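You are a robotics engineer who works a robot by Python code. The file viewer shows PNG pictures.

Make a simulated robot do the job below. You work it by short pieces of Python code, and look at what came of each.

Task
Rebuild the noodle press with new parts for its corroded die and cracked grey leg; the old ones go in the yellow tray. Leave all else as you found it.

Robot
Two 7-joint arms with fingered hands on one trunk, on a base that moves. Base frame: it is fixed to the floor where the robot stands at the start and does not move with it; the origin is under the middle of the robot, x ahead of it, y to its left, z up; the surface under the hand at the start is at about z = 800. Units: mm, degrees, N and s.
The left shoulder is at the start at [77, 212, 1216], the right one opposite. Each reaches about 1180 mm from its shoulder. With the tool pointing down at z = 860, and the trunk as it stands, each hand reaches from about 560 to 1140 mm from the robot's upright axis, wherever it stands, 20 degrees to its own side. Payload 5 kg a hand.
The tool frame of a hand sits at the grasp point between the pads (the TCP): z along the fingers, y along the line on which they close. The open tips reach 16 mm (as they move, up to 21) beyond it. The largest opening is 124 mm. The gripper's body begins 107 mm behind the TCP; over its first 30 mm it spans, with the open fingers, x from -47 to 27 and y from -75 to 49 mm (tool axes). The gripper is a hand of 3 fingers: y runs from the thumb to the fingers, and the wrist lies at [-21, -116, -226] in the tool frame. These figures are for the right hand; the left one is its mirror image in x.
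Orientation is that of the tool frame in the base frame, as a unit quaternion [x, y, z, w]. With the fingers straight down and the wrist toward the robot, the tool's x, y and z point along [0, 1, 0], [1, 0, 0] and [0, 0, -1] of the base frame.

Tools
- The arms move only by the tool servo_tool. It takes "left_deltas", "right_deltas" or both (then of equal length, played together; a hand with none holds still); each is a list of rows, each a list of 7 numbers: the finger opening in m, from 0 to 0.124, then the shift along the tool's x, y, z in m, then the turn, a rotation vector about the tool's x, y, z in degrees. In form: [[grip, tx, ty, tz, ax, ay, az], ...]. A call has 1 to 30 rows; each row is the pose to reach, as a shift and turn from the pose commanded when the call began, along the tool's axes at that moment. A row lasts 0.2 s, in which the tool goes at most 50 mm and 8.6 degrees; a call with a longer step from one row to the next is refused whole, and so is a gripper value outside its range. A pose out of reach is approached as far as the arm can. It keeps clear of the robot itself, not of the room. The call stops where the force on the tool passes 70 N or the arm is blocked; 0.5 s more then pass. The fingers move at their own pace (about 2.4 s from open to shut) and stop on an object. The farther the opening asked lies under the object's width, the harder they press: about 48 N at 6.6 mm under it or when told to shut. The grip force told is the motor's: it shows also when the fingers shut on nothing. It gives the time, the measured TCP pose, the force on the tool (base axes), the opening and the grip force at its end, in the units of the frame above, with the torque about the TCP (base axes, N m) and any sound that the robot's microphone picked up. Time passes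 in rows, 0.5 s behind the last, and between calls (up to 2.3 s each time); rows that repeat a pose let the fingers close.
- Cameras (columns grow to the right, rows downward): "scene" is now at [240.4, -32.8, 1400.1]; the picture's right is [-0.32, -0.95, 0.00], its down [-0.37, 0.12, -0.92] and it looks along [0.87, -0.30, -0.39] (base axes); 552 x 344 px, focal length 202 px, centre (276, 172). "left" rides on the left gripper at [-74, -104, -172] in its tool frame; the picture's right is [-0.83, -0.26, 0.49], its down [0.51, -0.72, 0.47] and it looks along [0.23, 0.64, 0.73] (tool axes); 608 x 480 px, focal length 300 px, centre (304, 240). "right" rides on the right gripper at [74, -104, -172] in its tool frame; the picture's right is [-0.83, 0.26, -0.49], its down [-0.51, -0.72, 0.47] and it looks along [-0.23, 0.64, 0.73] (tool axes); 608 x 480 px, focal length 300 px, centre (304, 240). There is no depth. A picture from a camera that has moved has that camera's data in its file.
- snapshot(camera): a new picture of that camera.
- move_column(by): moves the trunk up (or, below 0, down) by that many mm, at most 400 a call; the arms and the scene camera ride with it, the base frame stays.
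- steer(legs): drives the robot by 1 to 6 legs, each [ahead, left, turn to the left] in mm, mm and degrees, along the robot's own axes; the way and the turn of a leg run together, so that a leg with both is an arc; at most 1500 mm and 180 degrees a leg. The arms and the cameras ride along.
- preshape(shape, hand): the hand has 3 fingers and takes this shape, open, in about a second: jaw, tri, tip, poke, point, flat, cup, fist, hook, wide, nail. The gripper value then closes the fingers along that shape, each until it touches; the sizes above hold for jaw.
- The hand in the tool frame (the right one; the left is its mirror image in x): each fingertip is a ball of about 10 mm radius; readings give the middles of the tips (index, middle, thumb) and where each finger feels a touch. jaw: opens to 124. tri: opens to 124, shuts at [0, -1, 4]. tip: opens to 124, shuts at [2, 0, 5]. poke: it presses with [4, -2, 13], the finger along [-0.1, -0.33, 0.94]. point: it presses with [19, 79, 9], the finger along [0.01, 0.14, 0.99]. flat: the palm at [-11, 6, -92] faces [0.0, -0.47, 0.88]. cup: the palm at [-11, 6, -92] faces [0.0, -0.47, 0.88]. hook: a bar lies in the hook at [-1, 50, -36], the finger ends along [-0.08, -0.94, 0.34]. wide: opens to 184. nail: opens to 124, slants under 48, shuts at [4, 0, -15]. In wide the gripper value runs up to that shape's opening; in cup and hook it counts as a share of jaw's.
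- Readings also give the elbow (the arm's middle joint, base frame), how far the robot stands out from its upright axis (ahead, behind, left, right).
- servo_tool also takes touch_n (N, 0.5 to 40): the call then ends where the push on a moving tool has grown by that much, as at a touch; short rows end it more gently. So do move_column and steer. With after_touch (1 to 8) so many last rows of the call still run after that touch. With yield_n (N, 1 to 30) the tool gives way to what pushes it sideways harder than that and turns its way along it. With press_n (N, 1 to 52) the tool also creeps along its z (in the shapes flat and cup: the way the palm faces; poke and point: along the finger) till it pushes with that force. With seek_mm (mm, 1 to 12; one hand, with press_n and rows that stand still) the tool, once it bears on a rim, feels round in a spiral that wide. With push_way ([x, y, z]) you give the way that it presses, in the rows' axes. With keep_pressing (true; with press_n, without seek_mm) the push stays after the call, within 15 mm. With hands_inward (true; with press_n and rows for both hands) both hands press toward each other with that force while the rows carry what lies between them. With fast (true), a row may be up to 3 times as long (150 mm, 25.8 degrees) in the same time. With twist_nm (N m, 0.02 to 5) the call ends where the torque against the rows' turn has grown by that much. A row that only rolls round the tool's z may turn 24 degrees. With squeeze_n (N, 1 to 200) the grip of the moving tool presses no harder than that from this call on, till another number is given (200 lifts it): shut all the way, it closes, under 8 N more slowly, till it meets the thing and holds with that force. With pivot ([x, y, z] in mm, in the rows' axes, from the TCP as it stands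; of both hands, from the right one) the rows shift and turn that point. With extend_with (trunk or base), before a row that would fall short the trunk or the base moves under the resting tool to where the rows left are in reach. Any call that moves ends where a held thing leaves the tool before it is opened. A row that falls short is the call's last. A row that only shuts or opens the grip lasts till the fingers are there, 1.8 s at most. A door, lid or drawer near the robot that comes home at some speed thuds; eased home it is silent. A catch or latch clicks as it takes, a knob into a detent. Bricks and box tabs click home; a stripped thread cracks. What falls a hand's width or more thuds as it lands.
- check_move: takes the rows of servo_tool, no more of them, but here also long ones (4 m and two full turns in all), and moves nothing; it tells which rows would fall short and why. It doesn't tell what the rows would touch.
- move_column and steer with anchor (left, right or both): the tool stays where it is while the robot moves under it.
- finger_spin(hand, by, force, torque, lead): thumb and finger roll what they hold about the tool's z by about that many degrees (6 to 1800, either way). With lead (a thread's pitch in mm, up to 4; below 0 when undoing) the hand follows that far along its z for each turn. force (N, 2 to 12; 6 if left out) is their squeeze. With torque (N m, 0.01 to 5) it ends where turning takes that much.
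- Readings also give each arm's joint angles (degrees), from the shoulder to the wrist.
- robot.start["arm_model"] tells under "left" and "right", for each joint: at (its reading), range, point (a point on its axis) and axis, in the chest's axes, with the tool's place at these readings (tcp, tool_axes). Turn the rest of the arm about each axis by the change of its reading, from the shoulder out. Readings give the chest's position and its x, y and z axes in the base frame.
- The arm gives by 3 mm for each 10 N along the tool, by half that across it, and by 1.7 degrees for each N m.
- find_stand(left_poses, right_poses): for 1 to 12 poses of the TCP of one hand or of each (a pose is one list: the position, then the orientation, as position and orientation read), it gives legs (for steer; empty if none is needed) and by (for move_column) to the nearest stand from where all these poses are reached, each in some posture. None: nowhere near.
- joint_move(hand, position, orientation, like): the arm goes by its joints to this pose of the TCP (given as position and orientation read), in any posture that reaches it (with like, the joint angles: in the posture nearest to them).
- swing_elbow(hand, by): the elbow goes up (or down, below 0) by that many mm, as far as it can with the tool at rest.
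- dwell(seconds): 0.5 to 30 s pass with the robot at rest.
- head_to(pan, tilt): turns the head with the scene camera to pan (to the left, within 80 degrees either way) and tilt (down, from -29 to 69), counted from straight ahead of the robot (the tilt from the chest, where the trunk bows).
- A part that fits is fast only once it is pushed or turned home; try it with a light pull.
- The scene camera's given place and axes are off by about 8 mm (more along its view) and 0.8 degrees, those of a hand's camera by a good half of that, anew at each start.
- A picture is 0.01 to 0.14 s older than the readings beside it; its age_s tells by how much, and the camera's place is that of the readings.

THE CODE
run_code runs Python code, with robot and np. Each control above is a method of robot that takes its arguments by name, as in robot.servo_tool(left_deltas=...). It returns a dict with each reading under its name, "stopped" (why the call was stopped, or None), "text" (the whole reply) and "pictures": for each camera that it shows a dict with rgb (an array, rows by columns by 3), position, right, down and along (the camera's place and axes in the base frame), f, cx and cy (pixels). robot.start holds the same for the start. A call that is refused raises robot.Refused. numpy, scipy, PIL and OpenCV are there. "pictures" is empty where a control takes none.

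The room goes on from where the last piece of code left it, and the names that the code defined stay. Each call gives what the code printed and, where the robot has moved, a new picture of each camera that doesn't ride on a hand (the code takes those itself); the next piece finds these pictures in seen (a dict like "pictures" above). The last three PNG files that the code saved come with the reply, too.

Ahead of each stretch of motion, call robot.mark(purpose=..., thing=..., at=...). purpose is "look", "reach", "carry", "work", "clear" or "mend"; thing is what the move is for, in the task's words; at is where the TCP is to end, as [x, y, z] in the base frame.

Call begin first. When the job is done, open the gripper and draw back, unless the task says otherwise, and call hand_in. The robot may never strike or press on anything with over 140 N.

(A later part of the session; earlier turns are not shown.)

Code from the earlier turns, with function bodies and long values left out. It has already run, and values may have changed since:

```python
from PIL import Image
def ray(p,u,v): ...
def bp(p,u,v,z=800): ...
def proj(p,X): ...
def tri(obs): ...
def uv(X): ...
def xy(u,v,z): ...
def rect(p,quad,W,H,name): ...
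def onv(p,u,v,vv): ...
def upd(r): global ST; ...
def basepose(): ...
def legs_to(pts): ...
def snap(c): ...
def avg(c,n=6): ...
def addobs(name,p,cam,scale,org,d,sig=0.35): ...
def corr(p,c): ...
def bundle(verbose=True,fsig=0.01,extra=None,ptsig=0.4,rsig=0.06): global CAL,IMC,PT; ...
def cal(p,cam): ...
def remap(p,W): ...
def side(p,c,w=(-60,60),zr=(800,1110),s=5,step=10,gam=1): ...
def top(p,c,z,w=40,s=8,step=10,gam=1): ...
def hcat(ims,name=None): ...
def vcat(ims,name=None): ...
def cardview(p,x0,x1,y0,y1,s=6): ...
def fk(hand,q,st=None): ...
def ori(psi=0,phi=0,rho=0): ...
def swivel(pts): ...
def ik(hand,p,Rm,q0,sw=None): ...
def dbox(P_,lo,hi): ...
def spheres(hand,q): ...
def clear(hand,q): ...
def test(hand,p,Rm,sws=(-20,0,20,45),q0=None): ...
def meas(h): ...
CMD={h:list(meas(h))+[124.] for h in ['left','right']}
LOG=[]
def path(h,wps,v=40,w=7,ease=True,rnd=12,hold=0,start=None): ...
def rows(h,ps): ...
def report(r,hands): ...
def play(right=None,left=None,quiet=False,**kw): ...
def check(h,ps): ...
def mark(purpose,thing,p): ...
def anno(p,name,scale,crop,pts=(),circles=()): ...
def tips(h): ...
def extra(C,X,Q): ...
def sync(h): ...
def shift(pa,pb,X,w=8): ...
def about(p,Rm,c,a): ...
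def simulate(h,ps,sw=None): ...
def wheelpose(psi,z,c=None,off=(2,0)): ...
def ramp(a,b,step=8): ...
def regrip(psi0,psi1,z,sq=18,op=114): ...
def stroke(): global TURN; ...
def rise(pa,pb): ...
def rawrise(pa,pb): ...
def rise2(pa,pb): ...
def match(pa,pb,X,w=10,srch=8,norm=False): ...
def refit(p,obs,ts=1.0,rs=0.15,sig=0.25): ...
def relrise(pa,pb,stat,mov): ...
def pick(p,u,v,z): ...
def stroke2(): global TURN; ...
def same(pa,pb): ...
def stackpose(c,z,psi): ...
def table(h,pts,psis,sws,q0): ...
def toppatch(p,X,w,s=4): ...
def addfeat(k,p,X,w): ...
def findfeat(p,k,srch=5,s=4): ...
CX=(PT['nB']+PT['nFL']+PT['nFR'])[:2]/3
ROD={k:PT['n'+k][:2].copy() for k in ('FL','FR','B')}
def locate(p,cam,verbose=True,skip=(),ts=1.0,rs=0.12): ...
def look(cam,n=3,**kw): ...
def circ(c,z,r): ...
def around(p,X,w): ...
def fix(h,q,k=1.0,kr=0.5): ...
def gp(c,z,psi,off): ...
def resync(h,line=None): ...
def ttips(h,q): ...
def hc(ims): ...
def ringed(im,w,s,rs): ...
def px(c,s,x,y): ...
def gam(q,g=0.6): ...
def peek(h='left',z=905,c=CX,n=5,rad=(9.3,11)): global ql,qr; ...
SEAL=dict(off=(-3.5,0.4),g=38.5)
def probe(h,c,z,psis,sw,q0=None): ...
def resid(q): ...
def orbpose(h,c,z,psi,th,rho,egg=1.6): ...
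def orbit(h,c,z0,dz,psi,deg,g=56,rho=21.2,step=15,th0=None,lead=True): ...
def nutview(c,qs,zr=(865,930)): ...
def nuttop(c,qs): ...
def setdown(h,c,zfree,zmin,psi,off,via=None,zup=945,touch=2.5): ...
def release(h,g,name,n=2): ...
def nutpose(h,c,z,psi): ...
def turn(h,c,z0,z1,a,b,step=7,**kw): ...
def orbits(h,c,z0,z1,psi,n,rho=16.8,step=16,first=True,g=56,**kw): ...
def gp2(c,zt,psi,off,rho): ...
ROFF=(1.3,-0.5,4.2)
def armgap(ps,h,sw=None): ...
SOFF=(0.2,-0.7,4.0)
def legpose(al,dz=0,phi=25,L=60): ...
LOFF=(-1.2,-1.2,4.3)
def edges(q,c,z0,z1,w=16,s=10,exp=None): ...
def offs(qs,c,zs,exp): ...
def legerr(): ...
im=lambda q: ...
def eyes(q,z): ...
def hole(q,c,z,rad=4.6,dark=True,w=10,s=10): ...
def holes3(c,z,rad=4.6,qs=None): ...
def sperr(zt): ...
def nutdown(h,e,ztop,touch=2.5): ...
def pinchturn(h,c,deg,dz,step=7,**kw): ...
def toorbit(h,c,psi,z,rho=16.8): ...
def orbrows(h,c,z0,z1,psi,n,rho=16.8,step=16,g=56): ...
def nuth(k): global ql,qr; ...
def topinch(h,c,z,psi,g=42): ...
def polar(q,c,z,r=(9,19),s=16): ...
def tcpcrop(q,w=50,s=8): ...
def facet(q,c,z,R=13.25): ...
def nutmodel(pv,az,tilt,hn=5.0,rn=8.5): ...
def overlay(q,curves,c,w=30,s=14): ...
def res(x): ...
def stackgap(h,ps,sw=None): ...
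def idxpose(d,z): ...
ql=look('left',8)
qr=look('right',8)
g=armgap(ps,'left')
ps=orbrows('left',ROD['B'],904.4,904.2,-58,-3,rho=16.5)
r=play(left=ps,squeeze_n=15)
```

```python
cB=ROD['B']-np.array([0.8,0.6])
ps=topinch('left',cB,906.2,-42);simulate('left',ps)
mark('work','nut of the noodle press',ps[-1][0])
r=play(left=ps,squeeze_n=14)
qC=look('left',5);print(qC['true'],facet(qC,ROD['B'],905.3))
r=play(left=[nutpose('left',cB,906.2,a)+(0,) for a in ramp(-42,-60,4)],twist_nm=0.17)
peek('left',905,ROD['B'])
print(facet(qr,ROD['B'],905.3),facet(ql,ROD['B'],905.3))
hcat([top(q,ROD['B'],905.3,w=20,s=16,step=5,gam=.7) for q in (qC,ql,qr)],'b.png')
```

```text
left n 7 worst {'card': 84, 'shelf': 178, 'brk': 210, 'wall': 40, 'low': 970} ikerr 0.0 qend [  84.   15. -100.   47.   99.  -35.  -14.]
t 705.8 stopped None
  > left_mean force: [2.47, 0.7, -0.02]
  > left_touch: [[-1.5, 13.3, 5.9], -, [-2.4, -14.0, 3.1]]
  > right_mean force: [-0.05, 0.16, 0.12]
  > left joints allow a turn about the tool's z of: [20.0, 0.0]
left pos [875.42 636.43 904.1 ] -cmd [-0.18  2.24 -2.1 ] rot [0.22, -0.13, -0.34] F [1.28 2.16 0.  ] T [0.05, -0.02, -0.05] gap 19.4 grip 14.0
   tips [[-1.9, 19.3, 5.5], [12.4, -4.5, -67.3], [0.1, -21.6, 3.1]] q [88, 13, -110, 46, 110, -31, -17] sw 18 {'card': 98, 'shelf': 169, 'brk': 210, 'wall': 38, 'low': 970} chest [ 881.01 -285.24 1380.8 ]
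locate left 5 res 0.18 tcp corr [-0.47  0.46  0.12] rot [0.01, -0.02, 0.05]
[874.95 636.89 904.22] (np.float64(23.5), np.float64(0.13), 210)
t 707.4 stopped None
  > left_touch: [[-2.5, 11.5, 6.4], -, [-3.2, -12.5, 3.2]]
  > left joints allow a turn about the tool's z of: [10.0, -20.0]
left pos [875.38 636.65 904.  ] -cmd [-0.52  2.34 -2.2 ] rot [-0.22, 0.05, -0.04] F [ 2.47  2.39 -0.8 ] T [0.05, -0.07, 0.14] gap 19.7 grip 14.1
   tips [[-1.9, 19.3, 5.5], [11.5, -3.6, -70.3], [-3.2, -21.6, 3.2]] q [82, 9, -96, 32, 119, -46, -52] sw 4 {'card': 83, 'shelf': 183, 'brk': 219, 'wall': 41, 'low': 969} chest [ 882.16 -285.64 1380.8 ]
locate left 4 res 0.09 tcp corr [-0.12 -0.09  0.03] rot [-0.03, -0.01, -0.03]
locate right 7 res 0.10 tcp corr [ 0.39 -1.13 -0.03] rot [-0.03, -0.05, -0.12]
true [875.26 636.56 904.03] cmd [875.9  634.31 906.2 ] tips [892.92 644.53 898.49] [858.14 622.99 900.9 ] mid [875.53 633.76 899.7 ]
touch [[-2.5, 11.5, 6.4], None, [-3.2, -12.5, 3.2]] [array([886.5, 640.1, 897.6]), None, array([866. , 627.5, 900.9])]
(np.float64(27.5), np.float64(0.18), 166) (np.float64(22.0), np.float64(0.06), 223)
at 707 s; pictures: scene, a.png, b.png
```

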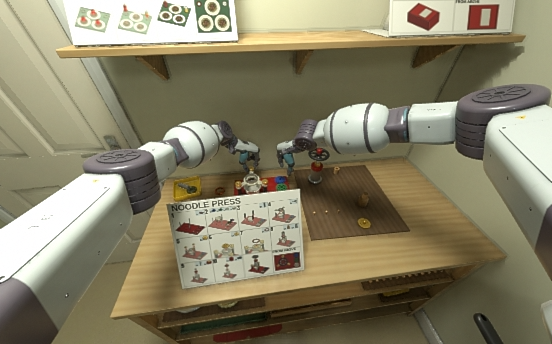

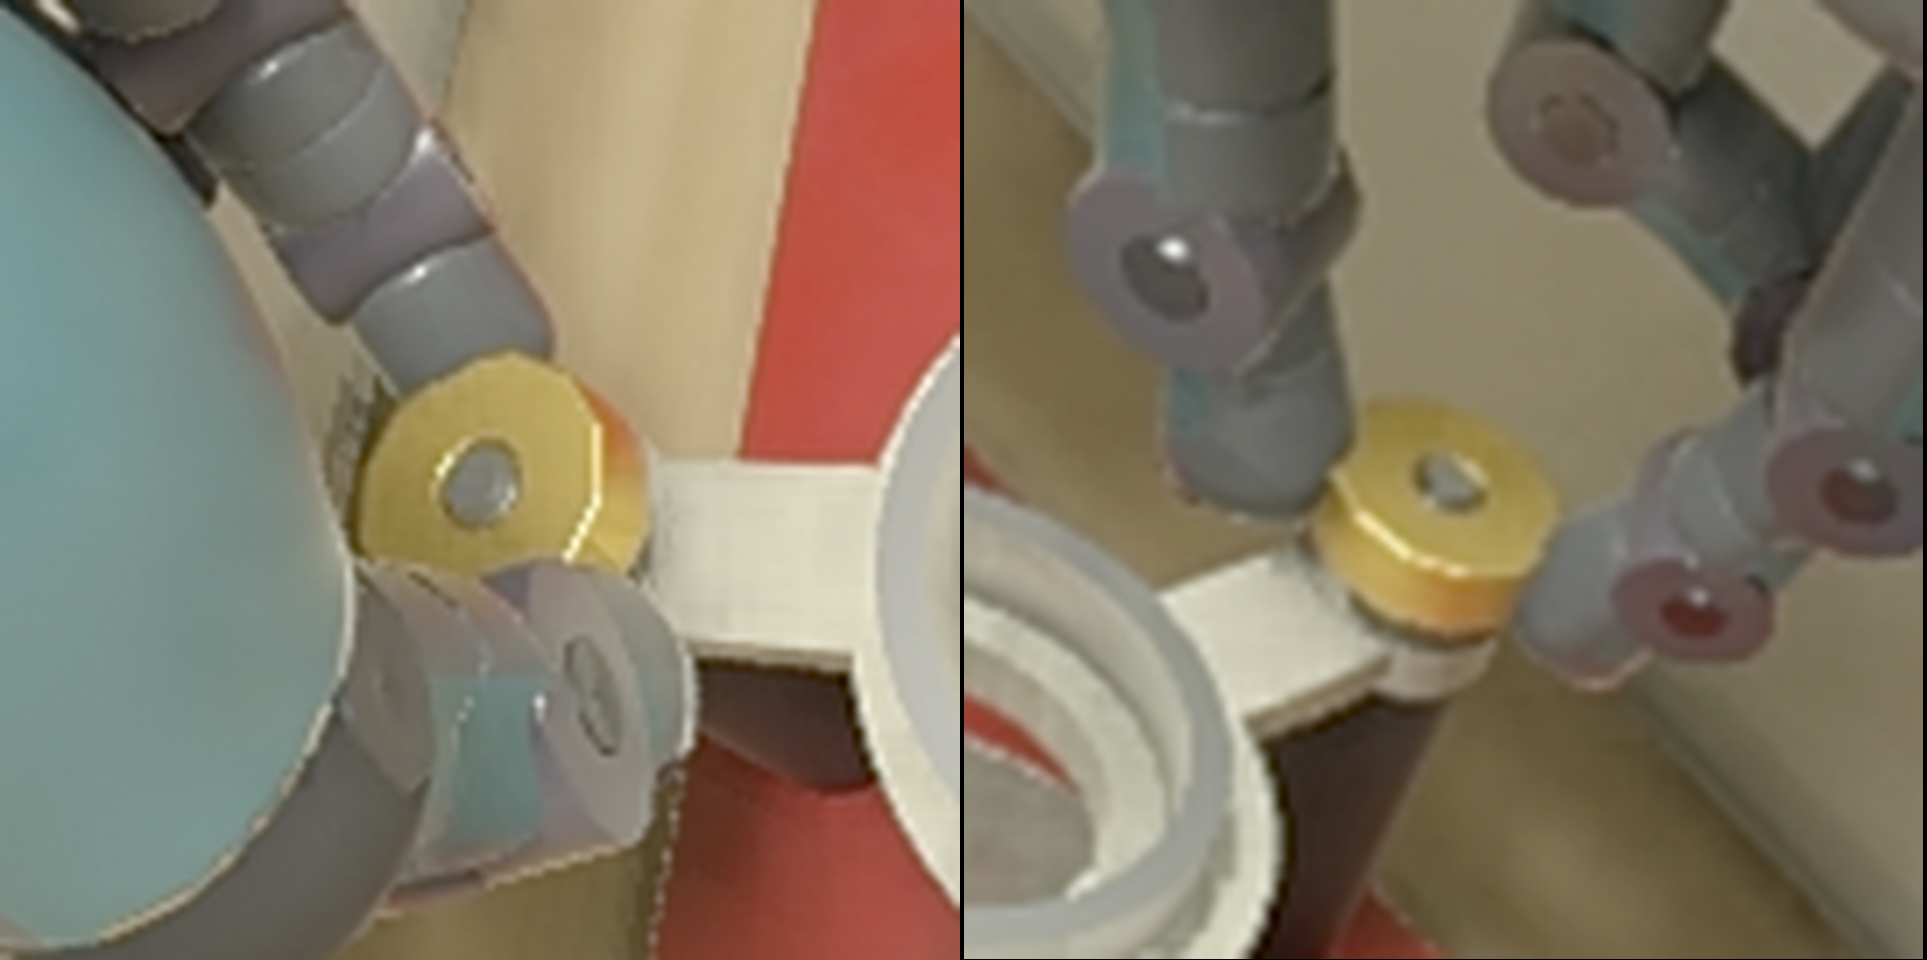

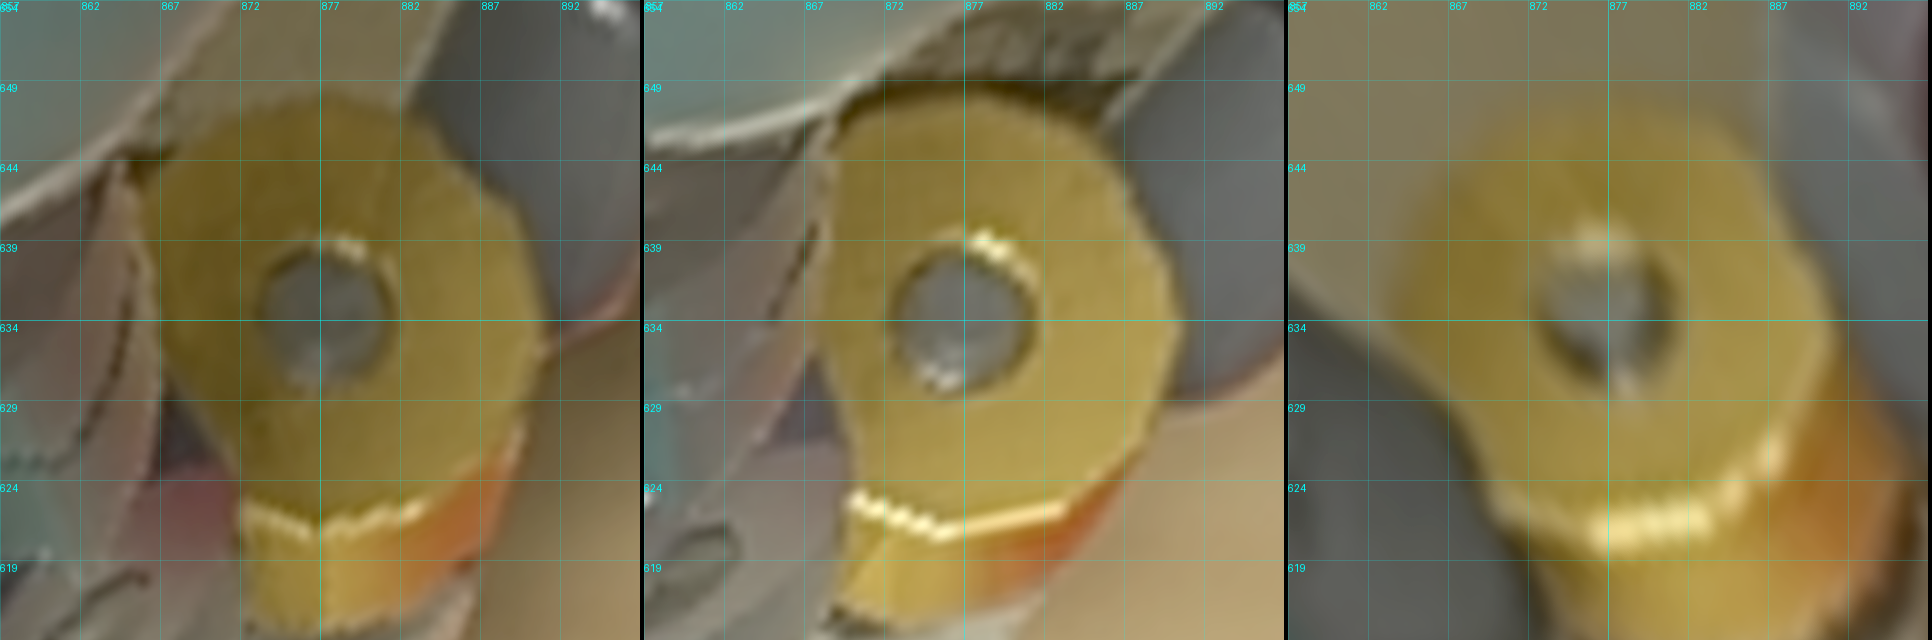

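```python
for l in LOG:
    s=l[5]
    if l[0]=='left' and s['left_shape']=='nail':
        Rm=l[2][1];print(round(l[1],1),'cmd',np.round(l[2][0],1).tolist(),'g',round(l[2][2]),'m',np.round(l[3][0],1).tolist(),'psi %.0f'%np.degrees(np.arctan2(-Rm[0,1],Rm[1,1])),'rho %.1f'%np.degrees(np.arcsin(Rm[2,1])),'gap',s['left_finger_gap'],s['left_grasp_force'],s['left_fingertips'][0],s['left_fingertips'][2],s['left_touch'],(l[4] or '')[:40])
print(SEAL,SOFF,ROFF,LOFF)
s0=avg('scene',8);s0,_=locate(s0,'scene')
hcat([top(s0,(1338,301.5),816,w=50,s=8,step=10,gam=.8),anno(gam(IMC['Ldie']),None,8,around(IMC['Ldie'],(*CX,905),50))],'a.png')
```

```text
203.8 cmd [872.7, 562.7, 925.7] g 38 m [872.1, 563.5, 925.7] psi -35 rho 0.1 gap 40.3 0.0 [-4.1, 29.1, -15.3] [-2.9, -30.6, -16.2] [[-2.2, 7.8, 7.8], None, [-1.7, -5.9, 7.0]] 
205.5 cmd [872.5, 565.8, 903.9] g 46 m [872.6, 567.2, 903.2] psi -35 rho -0.1 gap 44.8 0.0 [-3.3, 32.7, -14.8] [-3.3, -32.6, -16.1] [[-2.2, 7.8, 7.8], None, [-1.7, -5.9, 7.0]] 
207.1 cmd [872.0, 565.5, 895.5] g 44 m [870.5, 567.4, 898.8] psi -35 rho 0.0 gap 44.7 0.2 [-2.9, 31.3, -15.6] [-3.3, -32.6, -16.1] [[-7.8, 27.5, -5.5], None, None] 
208.8 cmd [872.8, 564.9, 896.5] g 25 m [872.5, 566.5, 897.9] psi -35 rho 0.0 gap 38.9 6.1 [-4.1, 29.1, -15.4] [-2.7, -30.0, -16.1] [[-5.0, 23.7, -5.9], None, [-7.2, -24.2, -6.1]] 
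210.3 cmd [872.8, 564.9, 906.5] g 25 m [872.2, 565.7, 906.6] psi -35 rho 0.0 gap 38.4 6.3 [-4.1, 29.1, -15.4] [-2.7, -30.0, -16.1] [[-5.1, 24.1, -6.5], None, [-3.2, -23.1, -5.8]] 
213.8 cmd [701.9, 601.7, 811.0] g 25 m [700.9, 604.3, 810.2] psi -35 rho 0.0 gap 38.4 6.5 [-4.1, 29.1, -15.4] [-2.7, -30.0, -16.1] [[-5.7, 24.6, -5.9], None, [-2.0, -22.8, -5.6]] 
216.0 cmd [701.9, 601.7, 799.1] g 25 m [701.8, 604.1, 799.1] psi -35 rho 0.0 gap 38.5 6.2 [-4.1, 29.1, -15.4] [-2.7, -30.0, -16.1] [[-5.1, 23.7, -5.9], None, [-1.9, -24.1, -6.5]] stopped in row 9 (left hand): the force 
217.8 cmd [701.9, 601.7, 800.1] g 48 m [700.5, 603.9, 801.1] psi -35 rho 0.0 gap 48.0 0.1 [-2.8, 33.8, -14.4] [-1.3, -35.3, -17.5] [[-5.1, 23.7, -5.9], None, [-1.9, -24.1, -6.5]] 
220.9 cmd [871.7, 568.4, 911.6] g 24 m [871.3, 568.7, 910.9] psi -35 rho 0.1 gap 24.6 0.1 [-5.1, 21.8, -14.3] [-3.0, -22.4, -16.7] [[-5.1, 23.7, -5.9], None, [-1.9, -24.1, -6.5]] 
223.0 cmd [872.1, 565.7, 894.6] g 18 m [872.3, 565.2, 895.5] psi -35 rho 0.0 gap 17.8 0.1 [-4.9, 19.3, -13.6] [-2.9, -19.6, -15.0] [[-5.1, 23.7, -5.9], None, [-1.9, -24.1, -6.5]] 
224.6 cmd [872.1, 565.7, 894.6] g 0 m [872.5, 565.6, 895.4] psi -35 rho 0.0 gap 7.5 12.4 [-6.6, 13.0, -14.0] [-2.5, -15.1, -17.1] [[-4.2, 6.1, -11.2], None, [-2.8, -6.8, -15.6]] 
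226.4 cmd [872.1, 565.7, 906.6] g 0 m [872.3, 564.5, 906.4] psi -35 rho 0.0 gap 6.6 12.8 [-6.6, 13.0, -14.0] [-2.5, -15.1, -17.1] [[-4.4, 5.5, -11.0], None, [-3.3, -6.6, -14.3]] 
230.2 cmd [570.9, 616.9, 832.0] g 0 m [570.2, 614.2, 832.9] psi -35 rho 0.0 gap 5.5 12.0 [-6.6, 13.0, -14.0] [-2.8, -13.7, -16.2] [[-3.2, 6.3, -11.2], None, [-2.3, -6.9, -12.8]] 
232.6 cmd [565.4, 624.9, 810.8] g 0 m [564.1, 622.9, 810.8] psi -35 rho 0.0 gap 6.0 12.4 [-6.6, 13.0, -14.0] [-2.8, -13.7, -16.2] [[-2.9, 6.4, -11.7], None, [-3.2, -7.1, -14.0]] stopped in row 9 (left hand): the force 
234.3 cmd [565.4, 624.9, 810.8] g 20 m [564.2, 623.0, 811.2] psi -35 rho 0.0 gap 20.7 0.0 [-4.2, 20.3, -15.5] [-3.5, -20.7, -16.7] [[-2.9, 6.4, -11.7], None, [-3.2, -7.1, -14.0]] 
237.9 cmd [809.1, 527.8, 908.3] g 40 m [809.8, 529.4, 907.6] psi 15 rho 0.0 gap 39.7 0.0 [-4.9, 30.4, -13.8] [-3.3, -30.8, -16.1] [[-2.9, 6.4, -11.7], None, [-3.2, -7.1, -14.0]] 
239.4 cmd [813.6, 531.6, 907.5] g 30 m [810.4, 529.3, 883.3] psi -15 rho -2.5 gap 34.7 0.1 [-4.2, 26.5, -14.4] [-2.5, -28.1, -16.8] [[-2.9, 6.4, -11.7], None, [-3.2, -7.1, -14.0]] 
313.4 cmd [812.3, 530.6, 931.0] g 124 m [813.9, 530.9, 932.3] psi -15 rho -2.5 gap 63.7 12.2 [0.1, 38.5, -0.4] [-1.0, -37.0, -6.0] [[-2.9, 6.4, -11.7], None, [-3.2, -7.1, -14.0]] 
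{'off': (-3.5, 0.4), 'g': 38.5, 'park': array([701.9 , 601.68, 799.1 ]), 'parkm': array([701.84, 604.08, 799.1 ]), 'R': array([[-0.82,  0.57,  0.  ],
       [ 0.57,  0.82,  0.  ],
       [ 0.  ,  0.  , -1.  ]])} (0.2, -0.7, 4.0) (1.3, -0.5, 4.2) (-1.2, -1.2, 4.3)
locate scene too few []
at 707 s; pictures: a.png
```

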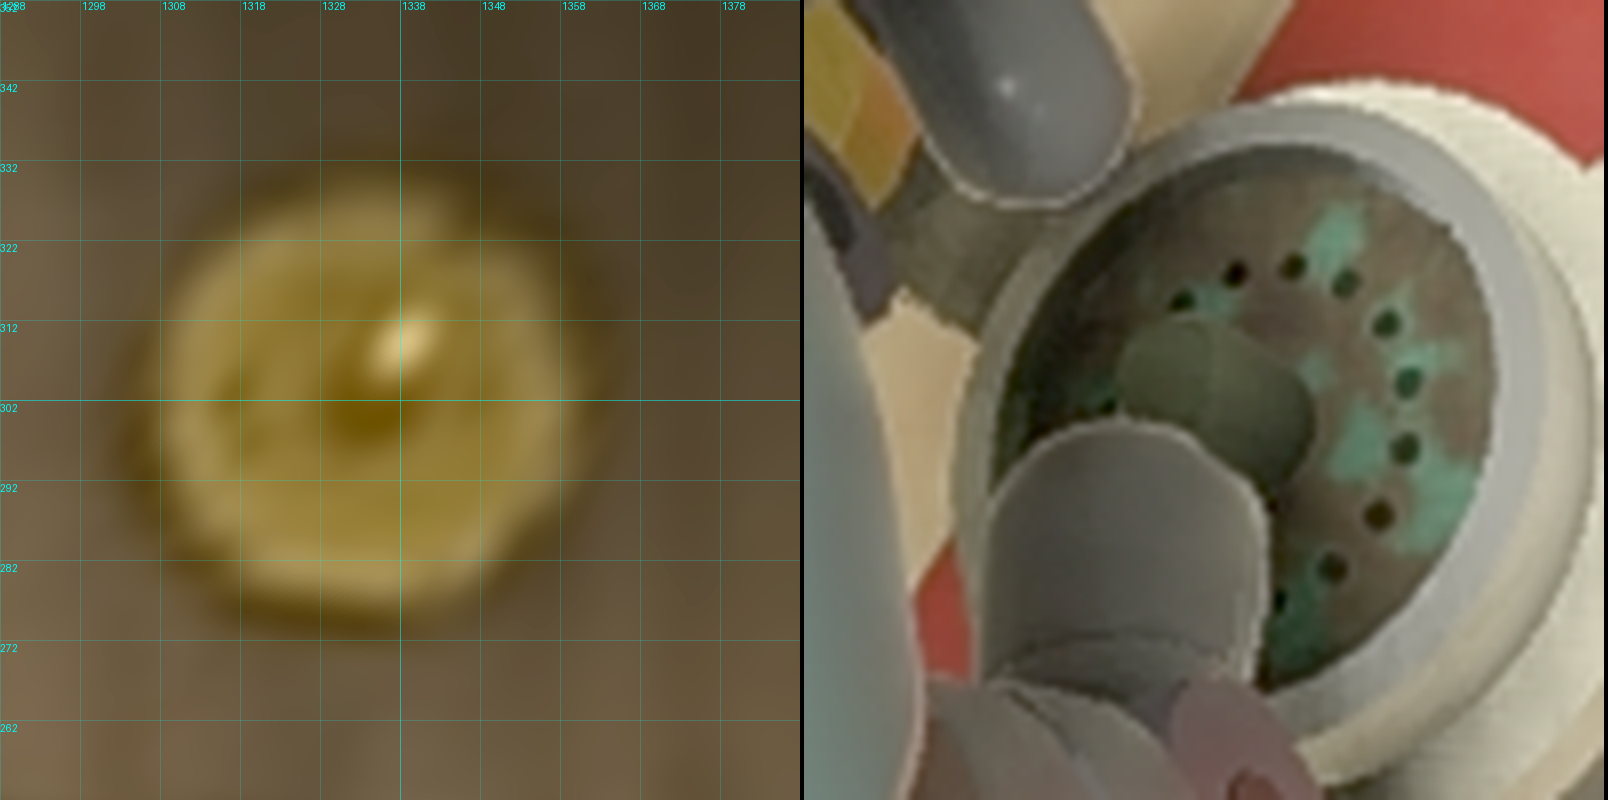

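```python
ND=np.array([1335.5,302.5]);SC=SEAL['parkm'][:2]+(SEAL['R']@np.array([-3.5,-0.4,0]))[:2];print(SC)
p0,R0,_=CMD['left']
pl,Rl=gp(SC,900,-35,(-3.5,-0.4))
psl=path('left',[((p0[0],p0[1],935),R0,44,12),((790,620,945),ori(-45),44,30),(pl,Rl,44,25)],rnd=8)
for sw in (4,12,20): simulate('left',psl,sw=sw)
for psi in (-15,0,15):
    pr,Rr=gp2(ND,870,psi,(4.5,-0.9,-15.5),-6)
    psr=path('right',[((1090,480,965),ori(12),50,35),((pr[0]-30,pr[1]+15,930),Rr,30,42),(pr,Rr,26,22)],rnd=8)
    simulate('right',psr);print(stackgap('right',psr),pr)
print(robot.check_move(right_deltas=rows('right',psr))['text'])
```

```text
[704.48 601.75]
left n 13 worst {'card': 79, 'shelf': 161, 'brk': 185, 'wall': 43, 'low': 964} ikerr 0.0 qend [ 81.  33. -93.  61.  89. -36.  -9.]
left n 13 worst {'card': 87, 'shelf': 150, 'brk': 180, 'wall': 43, 'low': 964} ikerr 0.0 qend [  85.   32. -103.   61.   96.  -32.   -9.]
left n 13 worst {'card': 96, 'shelf': 139, 'brk': 171, 'wall': 43, 'low': 964} ikerr 0.0 qend [  90.   31. -112.   61.  104.  -28.  -11.]
right n 15 worst {'card': 53, 'shelf': 175, 'brk': 211, 'wall': 138, 'low': 920} ikerr 0.0 qend [  66.   76.  -96.  111. -164.   46.  -91.]
75 [1340.5   303.76  854.68]
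right n 15 worst {'card': 56, 'shelf': 175, 'brk': 211, 'wall': 138, 'low': 920} ikerr 0.0 qend [  65.   78.  -94.  109. -159.   32. -107.]
75 [1340.    305.02  854.68]
right n 15 worst {'card': 60, 'shelf': 175, 'brk': 211, 'wall': 137, 'low': 920} ikerr 0.0 qend [  62.   79.  -90.  105. -140.   20. -137.]
75 [1339.2   306.09  854.68]
every row is in reach
right fingertips at the last pose, as now bent (base frame): [[1276.0, -506.0, 853.0], [1274.0, -551.0, 911.0], [1254.0, -567.0, 848.0]]
at 707 s; pictures: scene
```

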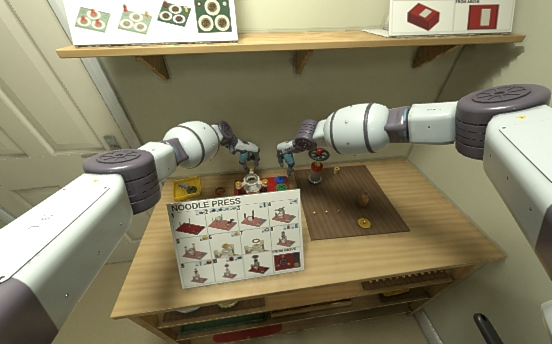

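```python
p0,R0,_=CMD['left']
mark('clear','nut of the noodle press',pl)
r=play(left=[(p0,R0,46)],quiet=True)
pr,Rr=gp2(ND,865,10,(4.5,-0.9,-15.5),-6)
mark('reach','new die',pr)
upd(robot.preshape(shape='nail',hand='right'));CMD['right'][2]=124
psl=path('left',[((p0[0],p0[1],935),R0,46,12),((790,620,945),ori(-45),46,30),(pl,Rl,46,25)],rnd=8)
psr=path('right',[((1090,480,965),ori(14),90,35),((pr[0]-30,pr[1]+15,925),Rr,36,42),(pr,Rr,28,22)],rnd=8)
r=play(left=psl,right=psr,squeeze_n=12)
qr=look('right',6);ql=look('left',6)
print(qr['true'],facet(ql,ROD['B'],905.3))
e=hole(qr,ND,816,24.8,w=31);print(e)
hcat([anno(gam(qr),None,7,around(qr,(*ND,820),60)),ringed(top(qr,ND,816,w=35,s=12,step=5,gam=.8),35,12,(6.2,25))],'a.png')
hcat([Image.fromarray(ql['rgb']),Image.fromarray(qr['rgb'])],'b.png')
```

```text
t 713.5 stopped None
  > left joints allow a turn about the tool's z of: [40.0, 0.0]
  > right joints allow a turn about the tool's z of: [330.0, -20.0]
right pos [1341.82  305.66  849.5 ] -cmd [ 2.33 -0.1  -0.18] rot [0.01, -0.03, -0.13] F [-0.4   0.21  0.6 ] T [-0.02, -0.01, -0.02] gap 27.9 grip 0.0
   tips [[4.7, 23.1, -14.9], [-12.4, -4.3, -57.0], [2.9, -25.1, -16.7]] q [82, 78, -114, 105, -157, 21, -113] sw 25 {'card': 243, 'shelf': 420, 'brk': 528, 'wall': 379, 'low': 915} chest [ 881.64 -286.63 1381.4 ]
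left pos [702.45 605.63 899.2 ] -cmd [ 0.61  1.55 -0.8 ] rot [-0.0, 0.23, -0.24] F [ 0.22  0.9  -0.3 ] T [0.01, 0.01, 0.01] gap 47.9 grip 0.2
   tips [[0.1, 33.2, 5.4], [12.4, -3.6, -56.9], [-0.1, -34.5, 3.0]] q [90, 30, -114, 60, 107, -27, -12] sw 22 {'card': 98, 'shelf': 181, 'brk': 214, 'wall': 68, 'low': 964} chest [ 881.64 -286.63 1381.4 ]
locate right 2 res 0.05 tcp corr [-0.05  0.09  0.21] rot [0.02, 0.01, 0.01]
locate left 3 res 0.09 tcp corr [-0.64 -0.47  0.3 ] rot [-0.01, -0.0, -0.02]
[1341.77  305.75  849.71] (np.float64(27.2), np.float64(0.17), 234)
[-2.7 -2.7]
at 713 s; pictures: scene, a.png, b.png
```

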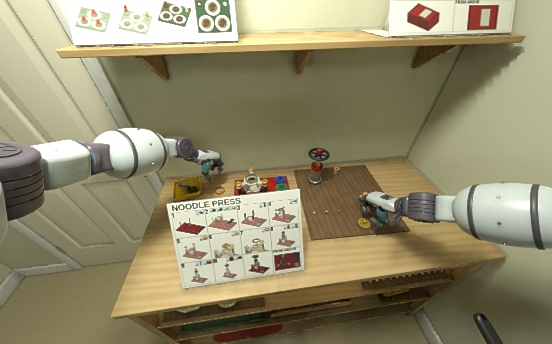

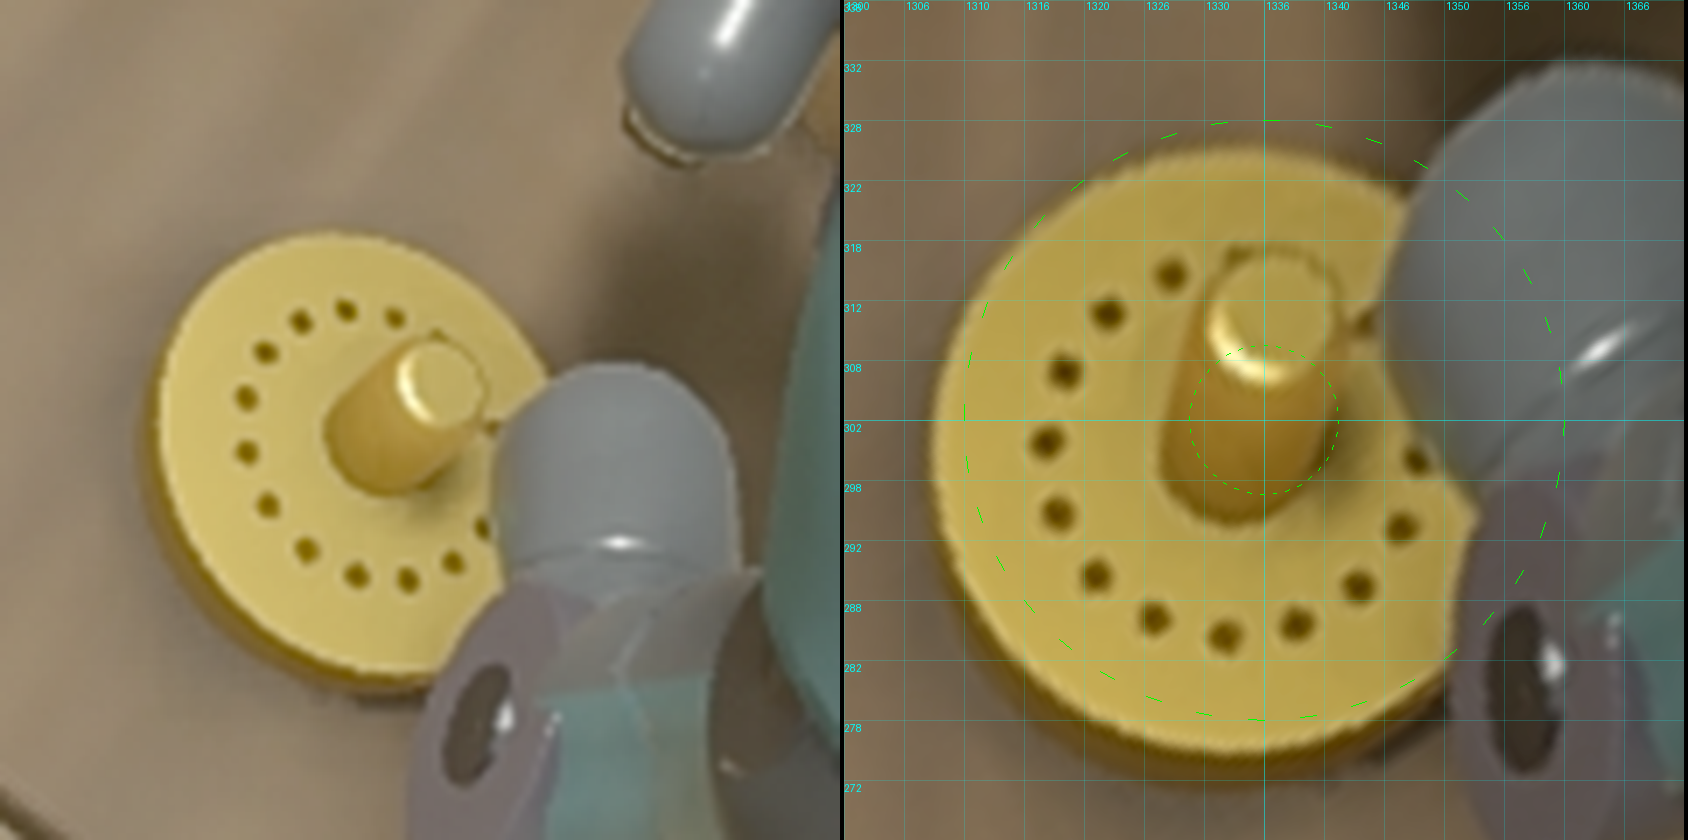

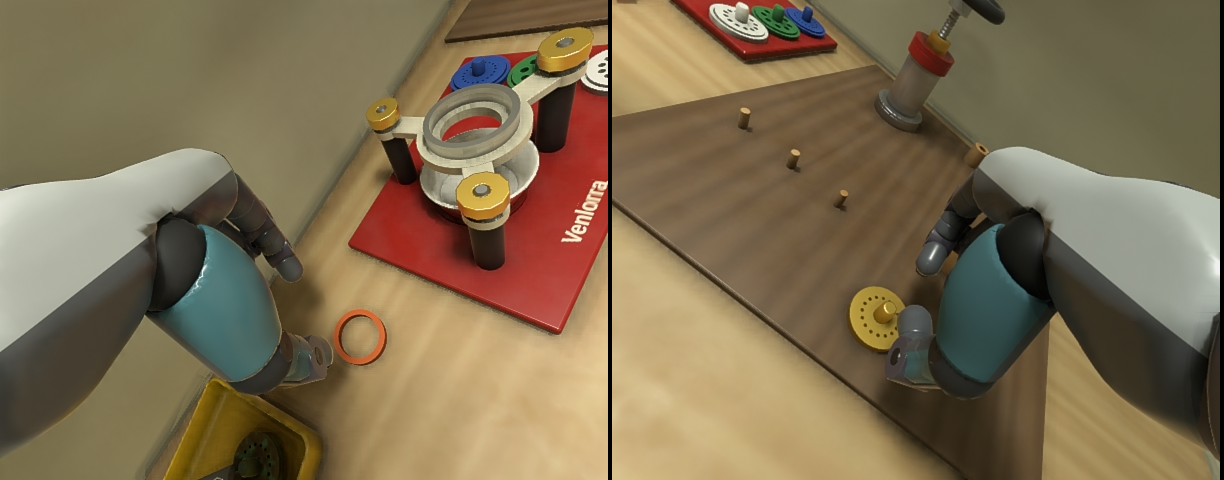

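```python
ND=ND+e;qD0=qr;print(uv(qr['position']))
fix('right',qr,0.8);DOFF=(4.3,-0.9,-15.5)
pr,Rr=gp2(ND,827,10,DOFF,-6)
mark('reach','new die',pr)
r=play(right=path('right',[(pr+[0,0,22],Rr,26,8),(pr+[0,0,5],Rr,24,6),(pr,Rr,24,2.5)],rnd=4),touch_n=2.5)
qr=look('right',6);T=ttips('right',qr);print('true',qr['true'],'tips',T[0],T[2],'mid',(T[0]+T[2])/2)
print(ND+hole(qr,ND,816,24.8,w=31),holes3(ND,816,24.8,qs=(qD0,qr)) if False else '')
hcat([anno(gam(qr),None,7,around(qr,(*ND,820),60)),ringed(top(qr,ND,816,w=35,s=12,step=5,gam=.8),35,12,(6.2,25))],'a.png')
```

```text
[1292.51  169.53 1011.74]
t 716.3 stopped stopped in row 9 (right hand): the force on the tool changed by as much as was asked; the commanded pose now lies on the row's line, as far along as the tool got
  > right joints allow a turn about the tool's z of: [20.0, -10.0]
  > stopped in row 9 (right hand): the force on the tool changed by as much as was asked; the commanded pose now lies on the row's line, as far along as the tool got
right pos [1336.56  302.36  812.2 ] -cmd [-0.04 -0.67  0.52] rot [0.01, -0.03, -0.13] F [0.66 0.11 0.5 ] T [-0.02, -0.04, -0.01] gap 24.3 grip 0.2
   tips [[4.1, 22.3, -13.9], [-12.4, -4.3, -57.0], [3.1, -22.4, -17.4]] q [64, 76, -98, 103, -160, 21, -113] sw 23 {'card': 233, 'shelf': 451, 'brk': 551, 'wall': 382, 'low': 878} chest [ 881.62 -286.77 1381.5 ]
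locate right too few []
true [1336.56  302.36  812.2 ] tips [1328.96  322.07  828.36] [1337.63  278.08  827.16] mid [1333.29  300.08  827.76]
[1332.3  300.2]
at 716 s; pictures: scene, a.png
```

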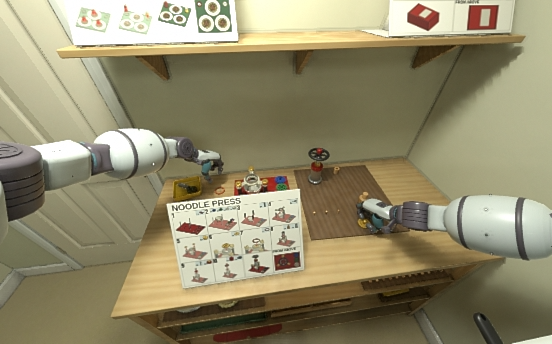

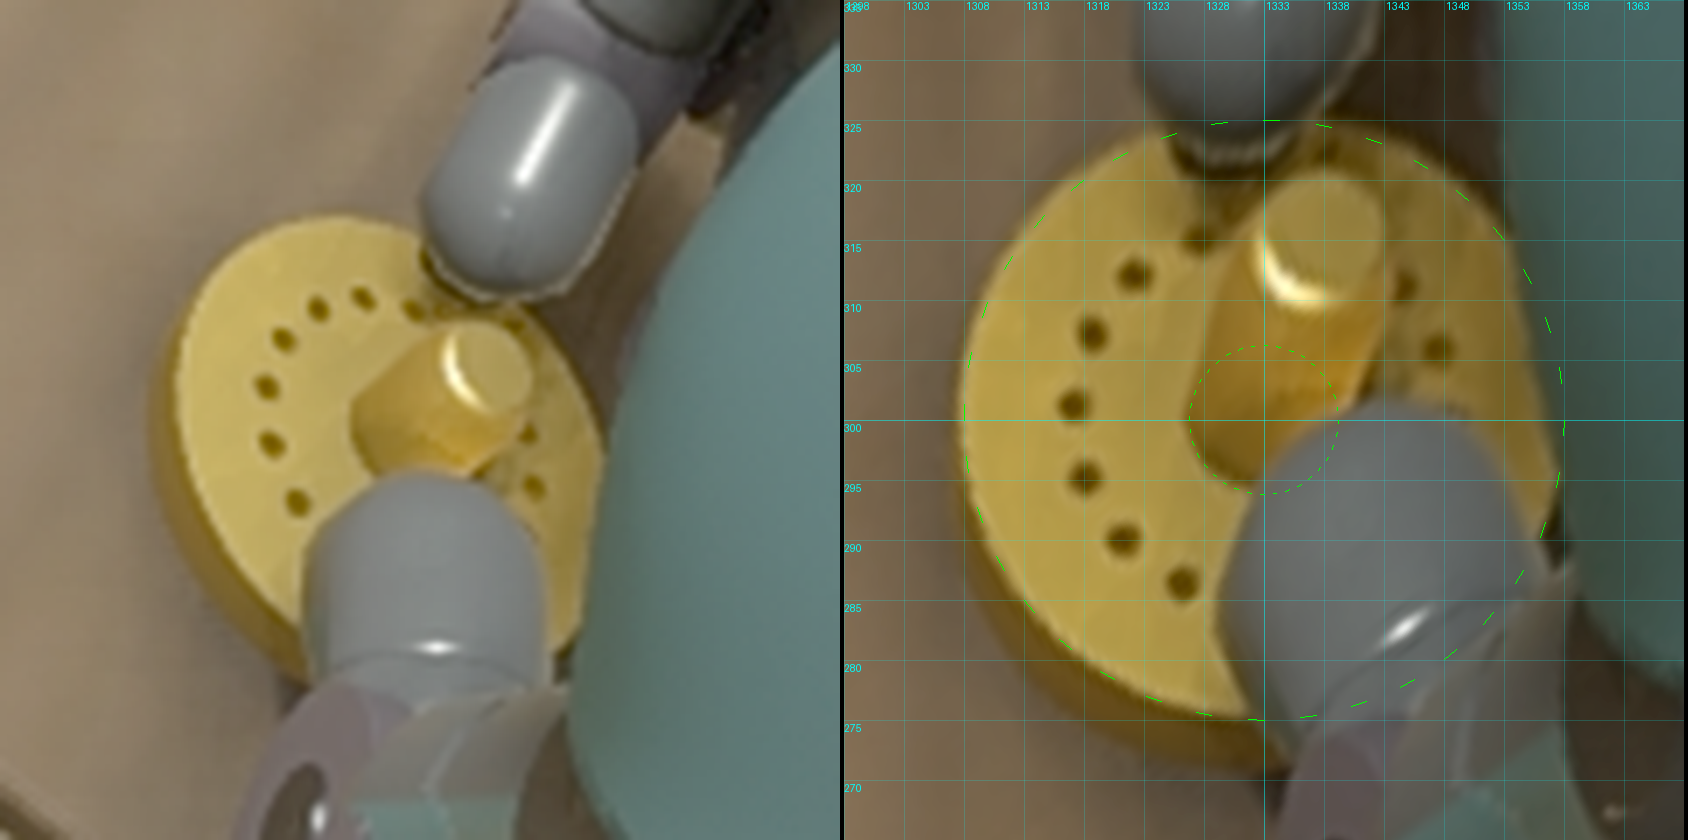

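```python
resync('right');pr=CMD['right'][0]+[0,-0.3,0.9];Rr=CMD['right'][1]
r=play(right=[(pr,Rr,22),(pr,Rr,0),(pr,Rr,0)],squeeze_n=12)
qr=look('right',6);T=ttips('right',qr);c=ND+hole(qr,ND,816.5,24.8,w=31);print('true',qr['true'],'mid',(T[0]+T[2])/2,c)
DIE={'o':qr['R'].T@(np.r_[c,816.5]-qr['true']),'pic':qr};print(DIE['o'])
hcat([anno(gam(qr),None,7,around(qr,(*ND,820),60)),ringed(top(qr,ND,816.5,w=35,s=12,step=5,gam=.8),35,12,(6.2,25))],'a.png')
```

```text
t 718.4 stopped None
  > left_mean force: [0.09, 0.01, -0.01]
  > right_mean force: [-0.07, 0.26, -0.19]
  > right_touch: [[4.9, 5.8, -15.0], -, [2.8, -6.4, -15.0]]
  > right joints allow a turn about the tool's z of: [20.0, -10.0]
right pos [1336.34  302.32  812.7 ] -cmd [-0.26 -0.4  -0.4 ] rot [0.01, -0.03, -0.13] F [ 0.07 -0.44  0.8 ] T [0.02, -0.01, 0.0] gap 7.5 grip 11.6
   tips [[5.6, 12.8, -14.8], [-12.8, -5.2, -67.4], [3.1, -15.2, -15.7]] q [64, 76, -98, 103, -160, 21, -113] sw 22 {'card': 233, 'shelf': 450, 'brk': 550, 'wall': 381, 'low': 878} chest [ 881.7  -286.71 1381.5 ]
locate right too few []
true [1336.34  302.32  812.7 ] mid [1332.52  298.83  827.74] [1333.   297.9]
[ 4.04 -3.36 -4.18]
at 718 s; pictures: scene, a.png
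```

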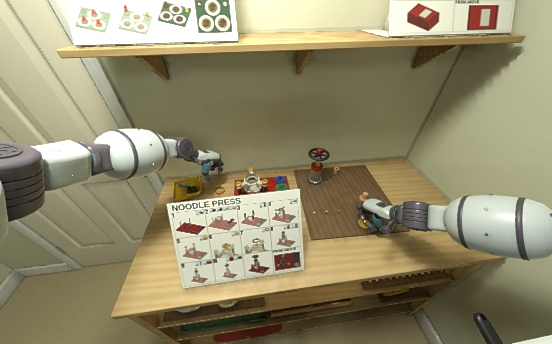

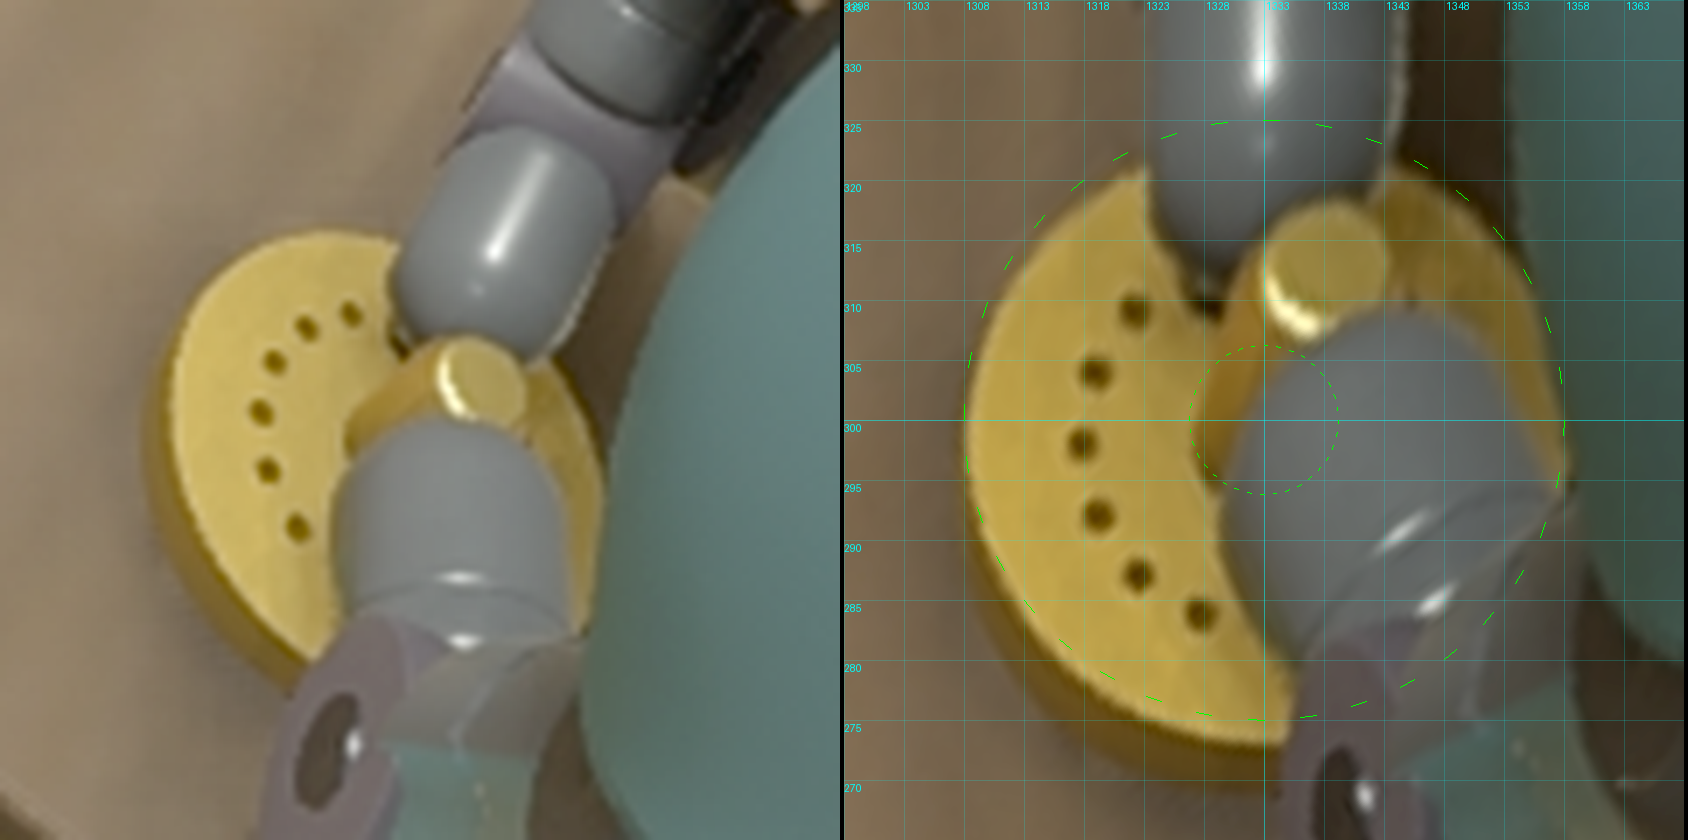

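```python
Rd=ori(15,0,-6)
def diepose(c,ztop): return np.array([c[0],c[1],ztop])-Rd@DIE['o']
p0,R0,_=CMD['right'];p1=diepose(CX,915.5)
ps=path('right',[((p0[0],p0[1],850),R0,0,14),((1220,400,925),R0,0,36),((980,540,942),Rd,0,42),((p1[0]+12,p1[1]-2,936),Rd,0,28),((p1[0],p1[1],926),Rd,0,12),(p1,Rd,0,8)],rnd=8)
simulate('right',ps);print(stackgap('right',ps));g=armgap(ps,'right');assert g>15
print(np.array([p[0] for p in ps]).round())
mark('carry','new die',p1)
r=play(right=ps)
peek('right',910,CX)
zt=(qr['true']+qr['R']@DIE['o']);print(zt)
print(holes3(CX,zt[2],24.8) if False else '',hole(ql,CX,zt[2],24.8,w=31),hole(qr,CX,zt[2],24.8,w=31))
hcat([side(q,CX,w=(-40,40),zr=(870,950),s=10,step=5,gam=.8) for q in (ql,qr)],'b.png')
```

```text
right n 22 worst {'card': 25, 'shelf': 176, 'brk': 217, 'wall': 115, 'low': 883} ikerr 0.0 qend [  94.   21. -118.   76. -135.   36. -105.]
71
gap to other arm 96
[[1337.  303.  818.]
 [1337.  303.  831.]
 [1336.  303.  845.]
 [1321.  315.  860.]
 [1297.  336.  875.]
 [1272.  356.  891.]
 [1248.  377.  907.]
 [1222.  398.  922.]
 [1188.  419.  927.]
 [1152.  440.  930.]
 [1116.  461.  932.]
 [1080.  482.  935.]
 [1044.  503.  937.]
 [1008.  524.  940.]
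 [ 975.  541.  941.]
 [ 947.  550.  940.]
 [ 920.  558.  938.]
 [ 896.  565.  936.]
 [ 883.  568.  929.]
 [ 878.  569.  922.]
 [ 878.  569.  915.]
 [ 878.  569.  912.]]
t 723.9 stopped None
  > right_touch: [[5.3, 6.3, -15.3], -, [2.8, -7.1, -16.1]]
  > right joints allow a turn about the tool's z of: [120.0, -30.0]
right pos [878.18 568.14 911.1 ] -cmd [ 0.08 -0.4  -0.6 ] rot [0.38, -0.12, -0.32] F [ 0.29 -0.41 -0.9 ] T [0.03, -0.04, 0.0] gap 7.3 grip 11.9
   tips [[5.9, 12.0, -14.7], [-13.1, -2.6, -70.7], [3.1, -15.2, -15.7]] q [79, 25, -94, 77, -141, 46, -121] sw -0 {'card': 32, 'shelf': 236, 'brk': 272, 'wall': 115, 'low': 976} chest [ 881.66 -286.49 1381.3 ]
locate left 3 res 0.15 tcp corr [ 0.06 -0.28  0.2 ] rot [0.02, 0.04, 0.01]
locate right 5 res 0.30 tcp corr [-0.52 -0.93 -1.08] rot [0.02, -0.22, -0.08]
true [877.67 567.21 910.02] cmd [878.1  568.54 911.7 ] tips [869.29 575.67 925.93] [878.88 550.13 923.93] mid [874.08 562.9  924.93]
touch [[5.3, 6.3, -15.3], None, [2.8, -7.1, -16.1]] [array([871.3, 570.3, 925.9]), None, array([877.1, 557.9, 925.2])]
[874.7  562.51 913.78]
 [-0.2  1.2] [0.1 1.2]
at 724 s; pictures: scene, a.png, b.png
```

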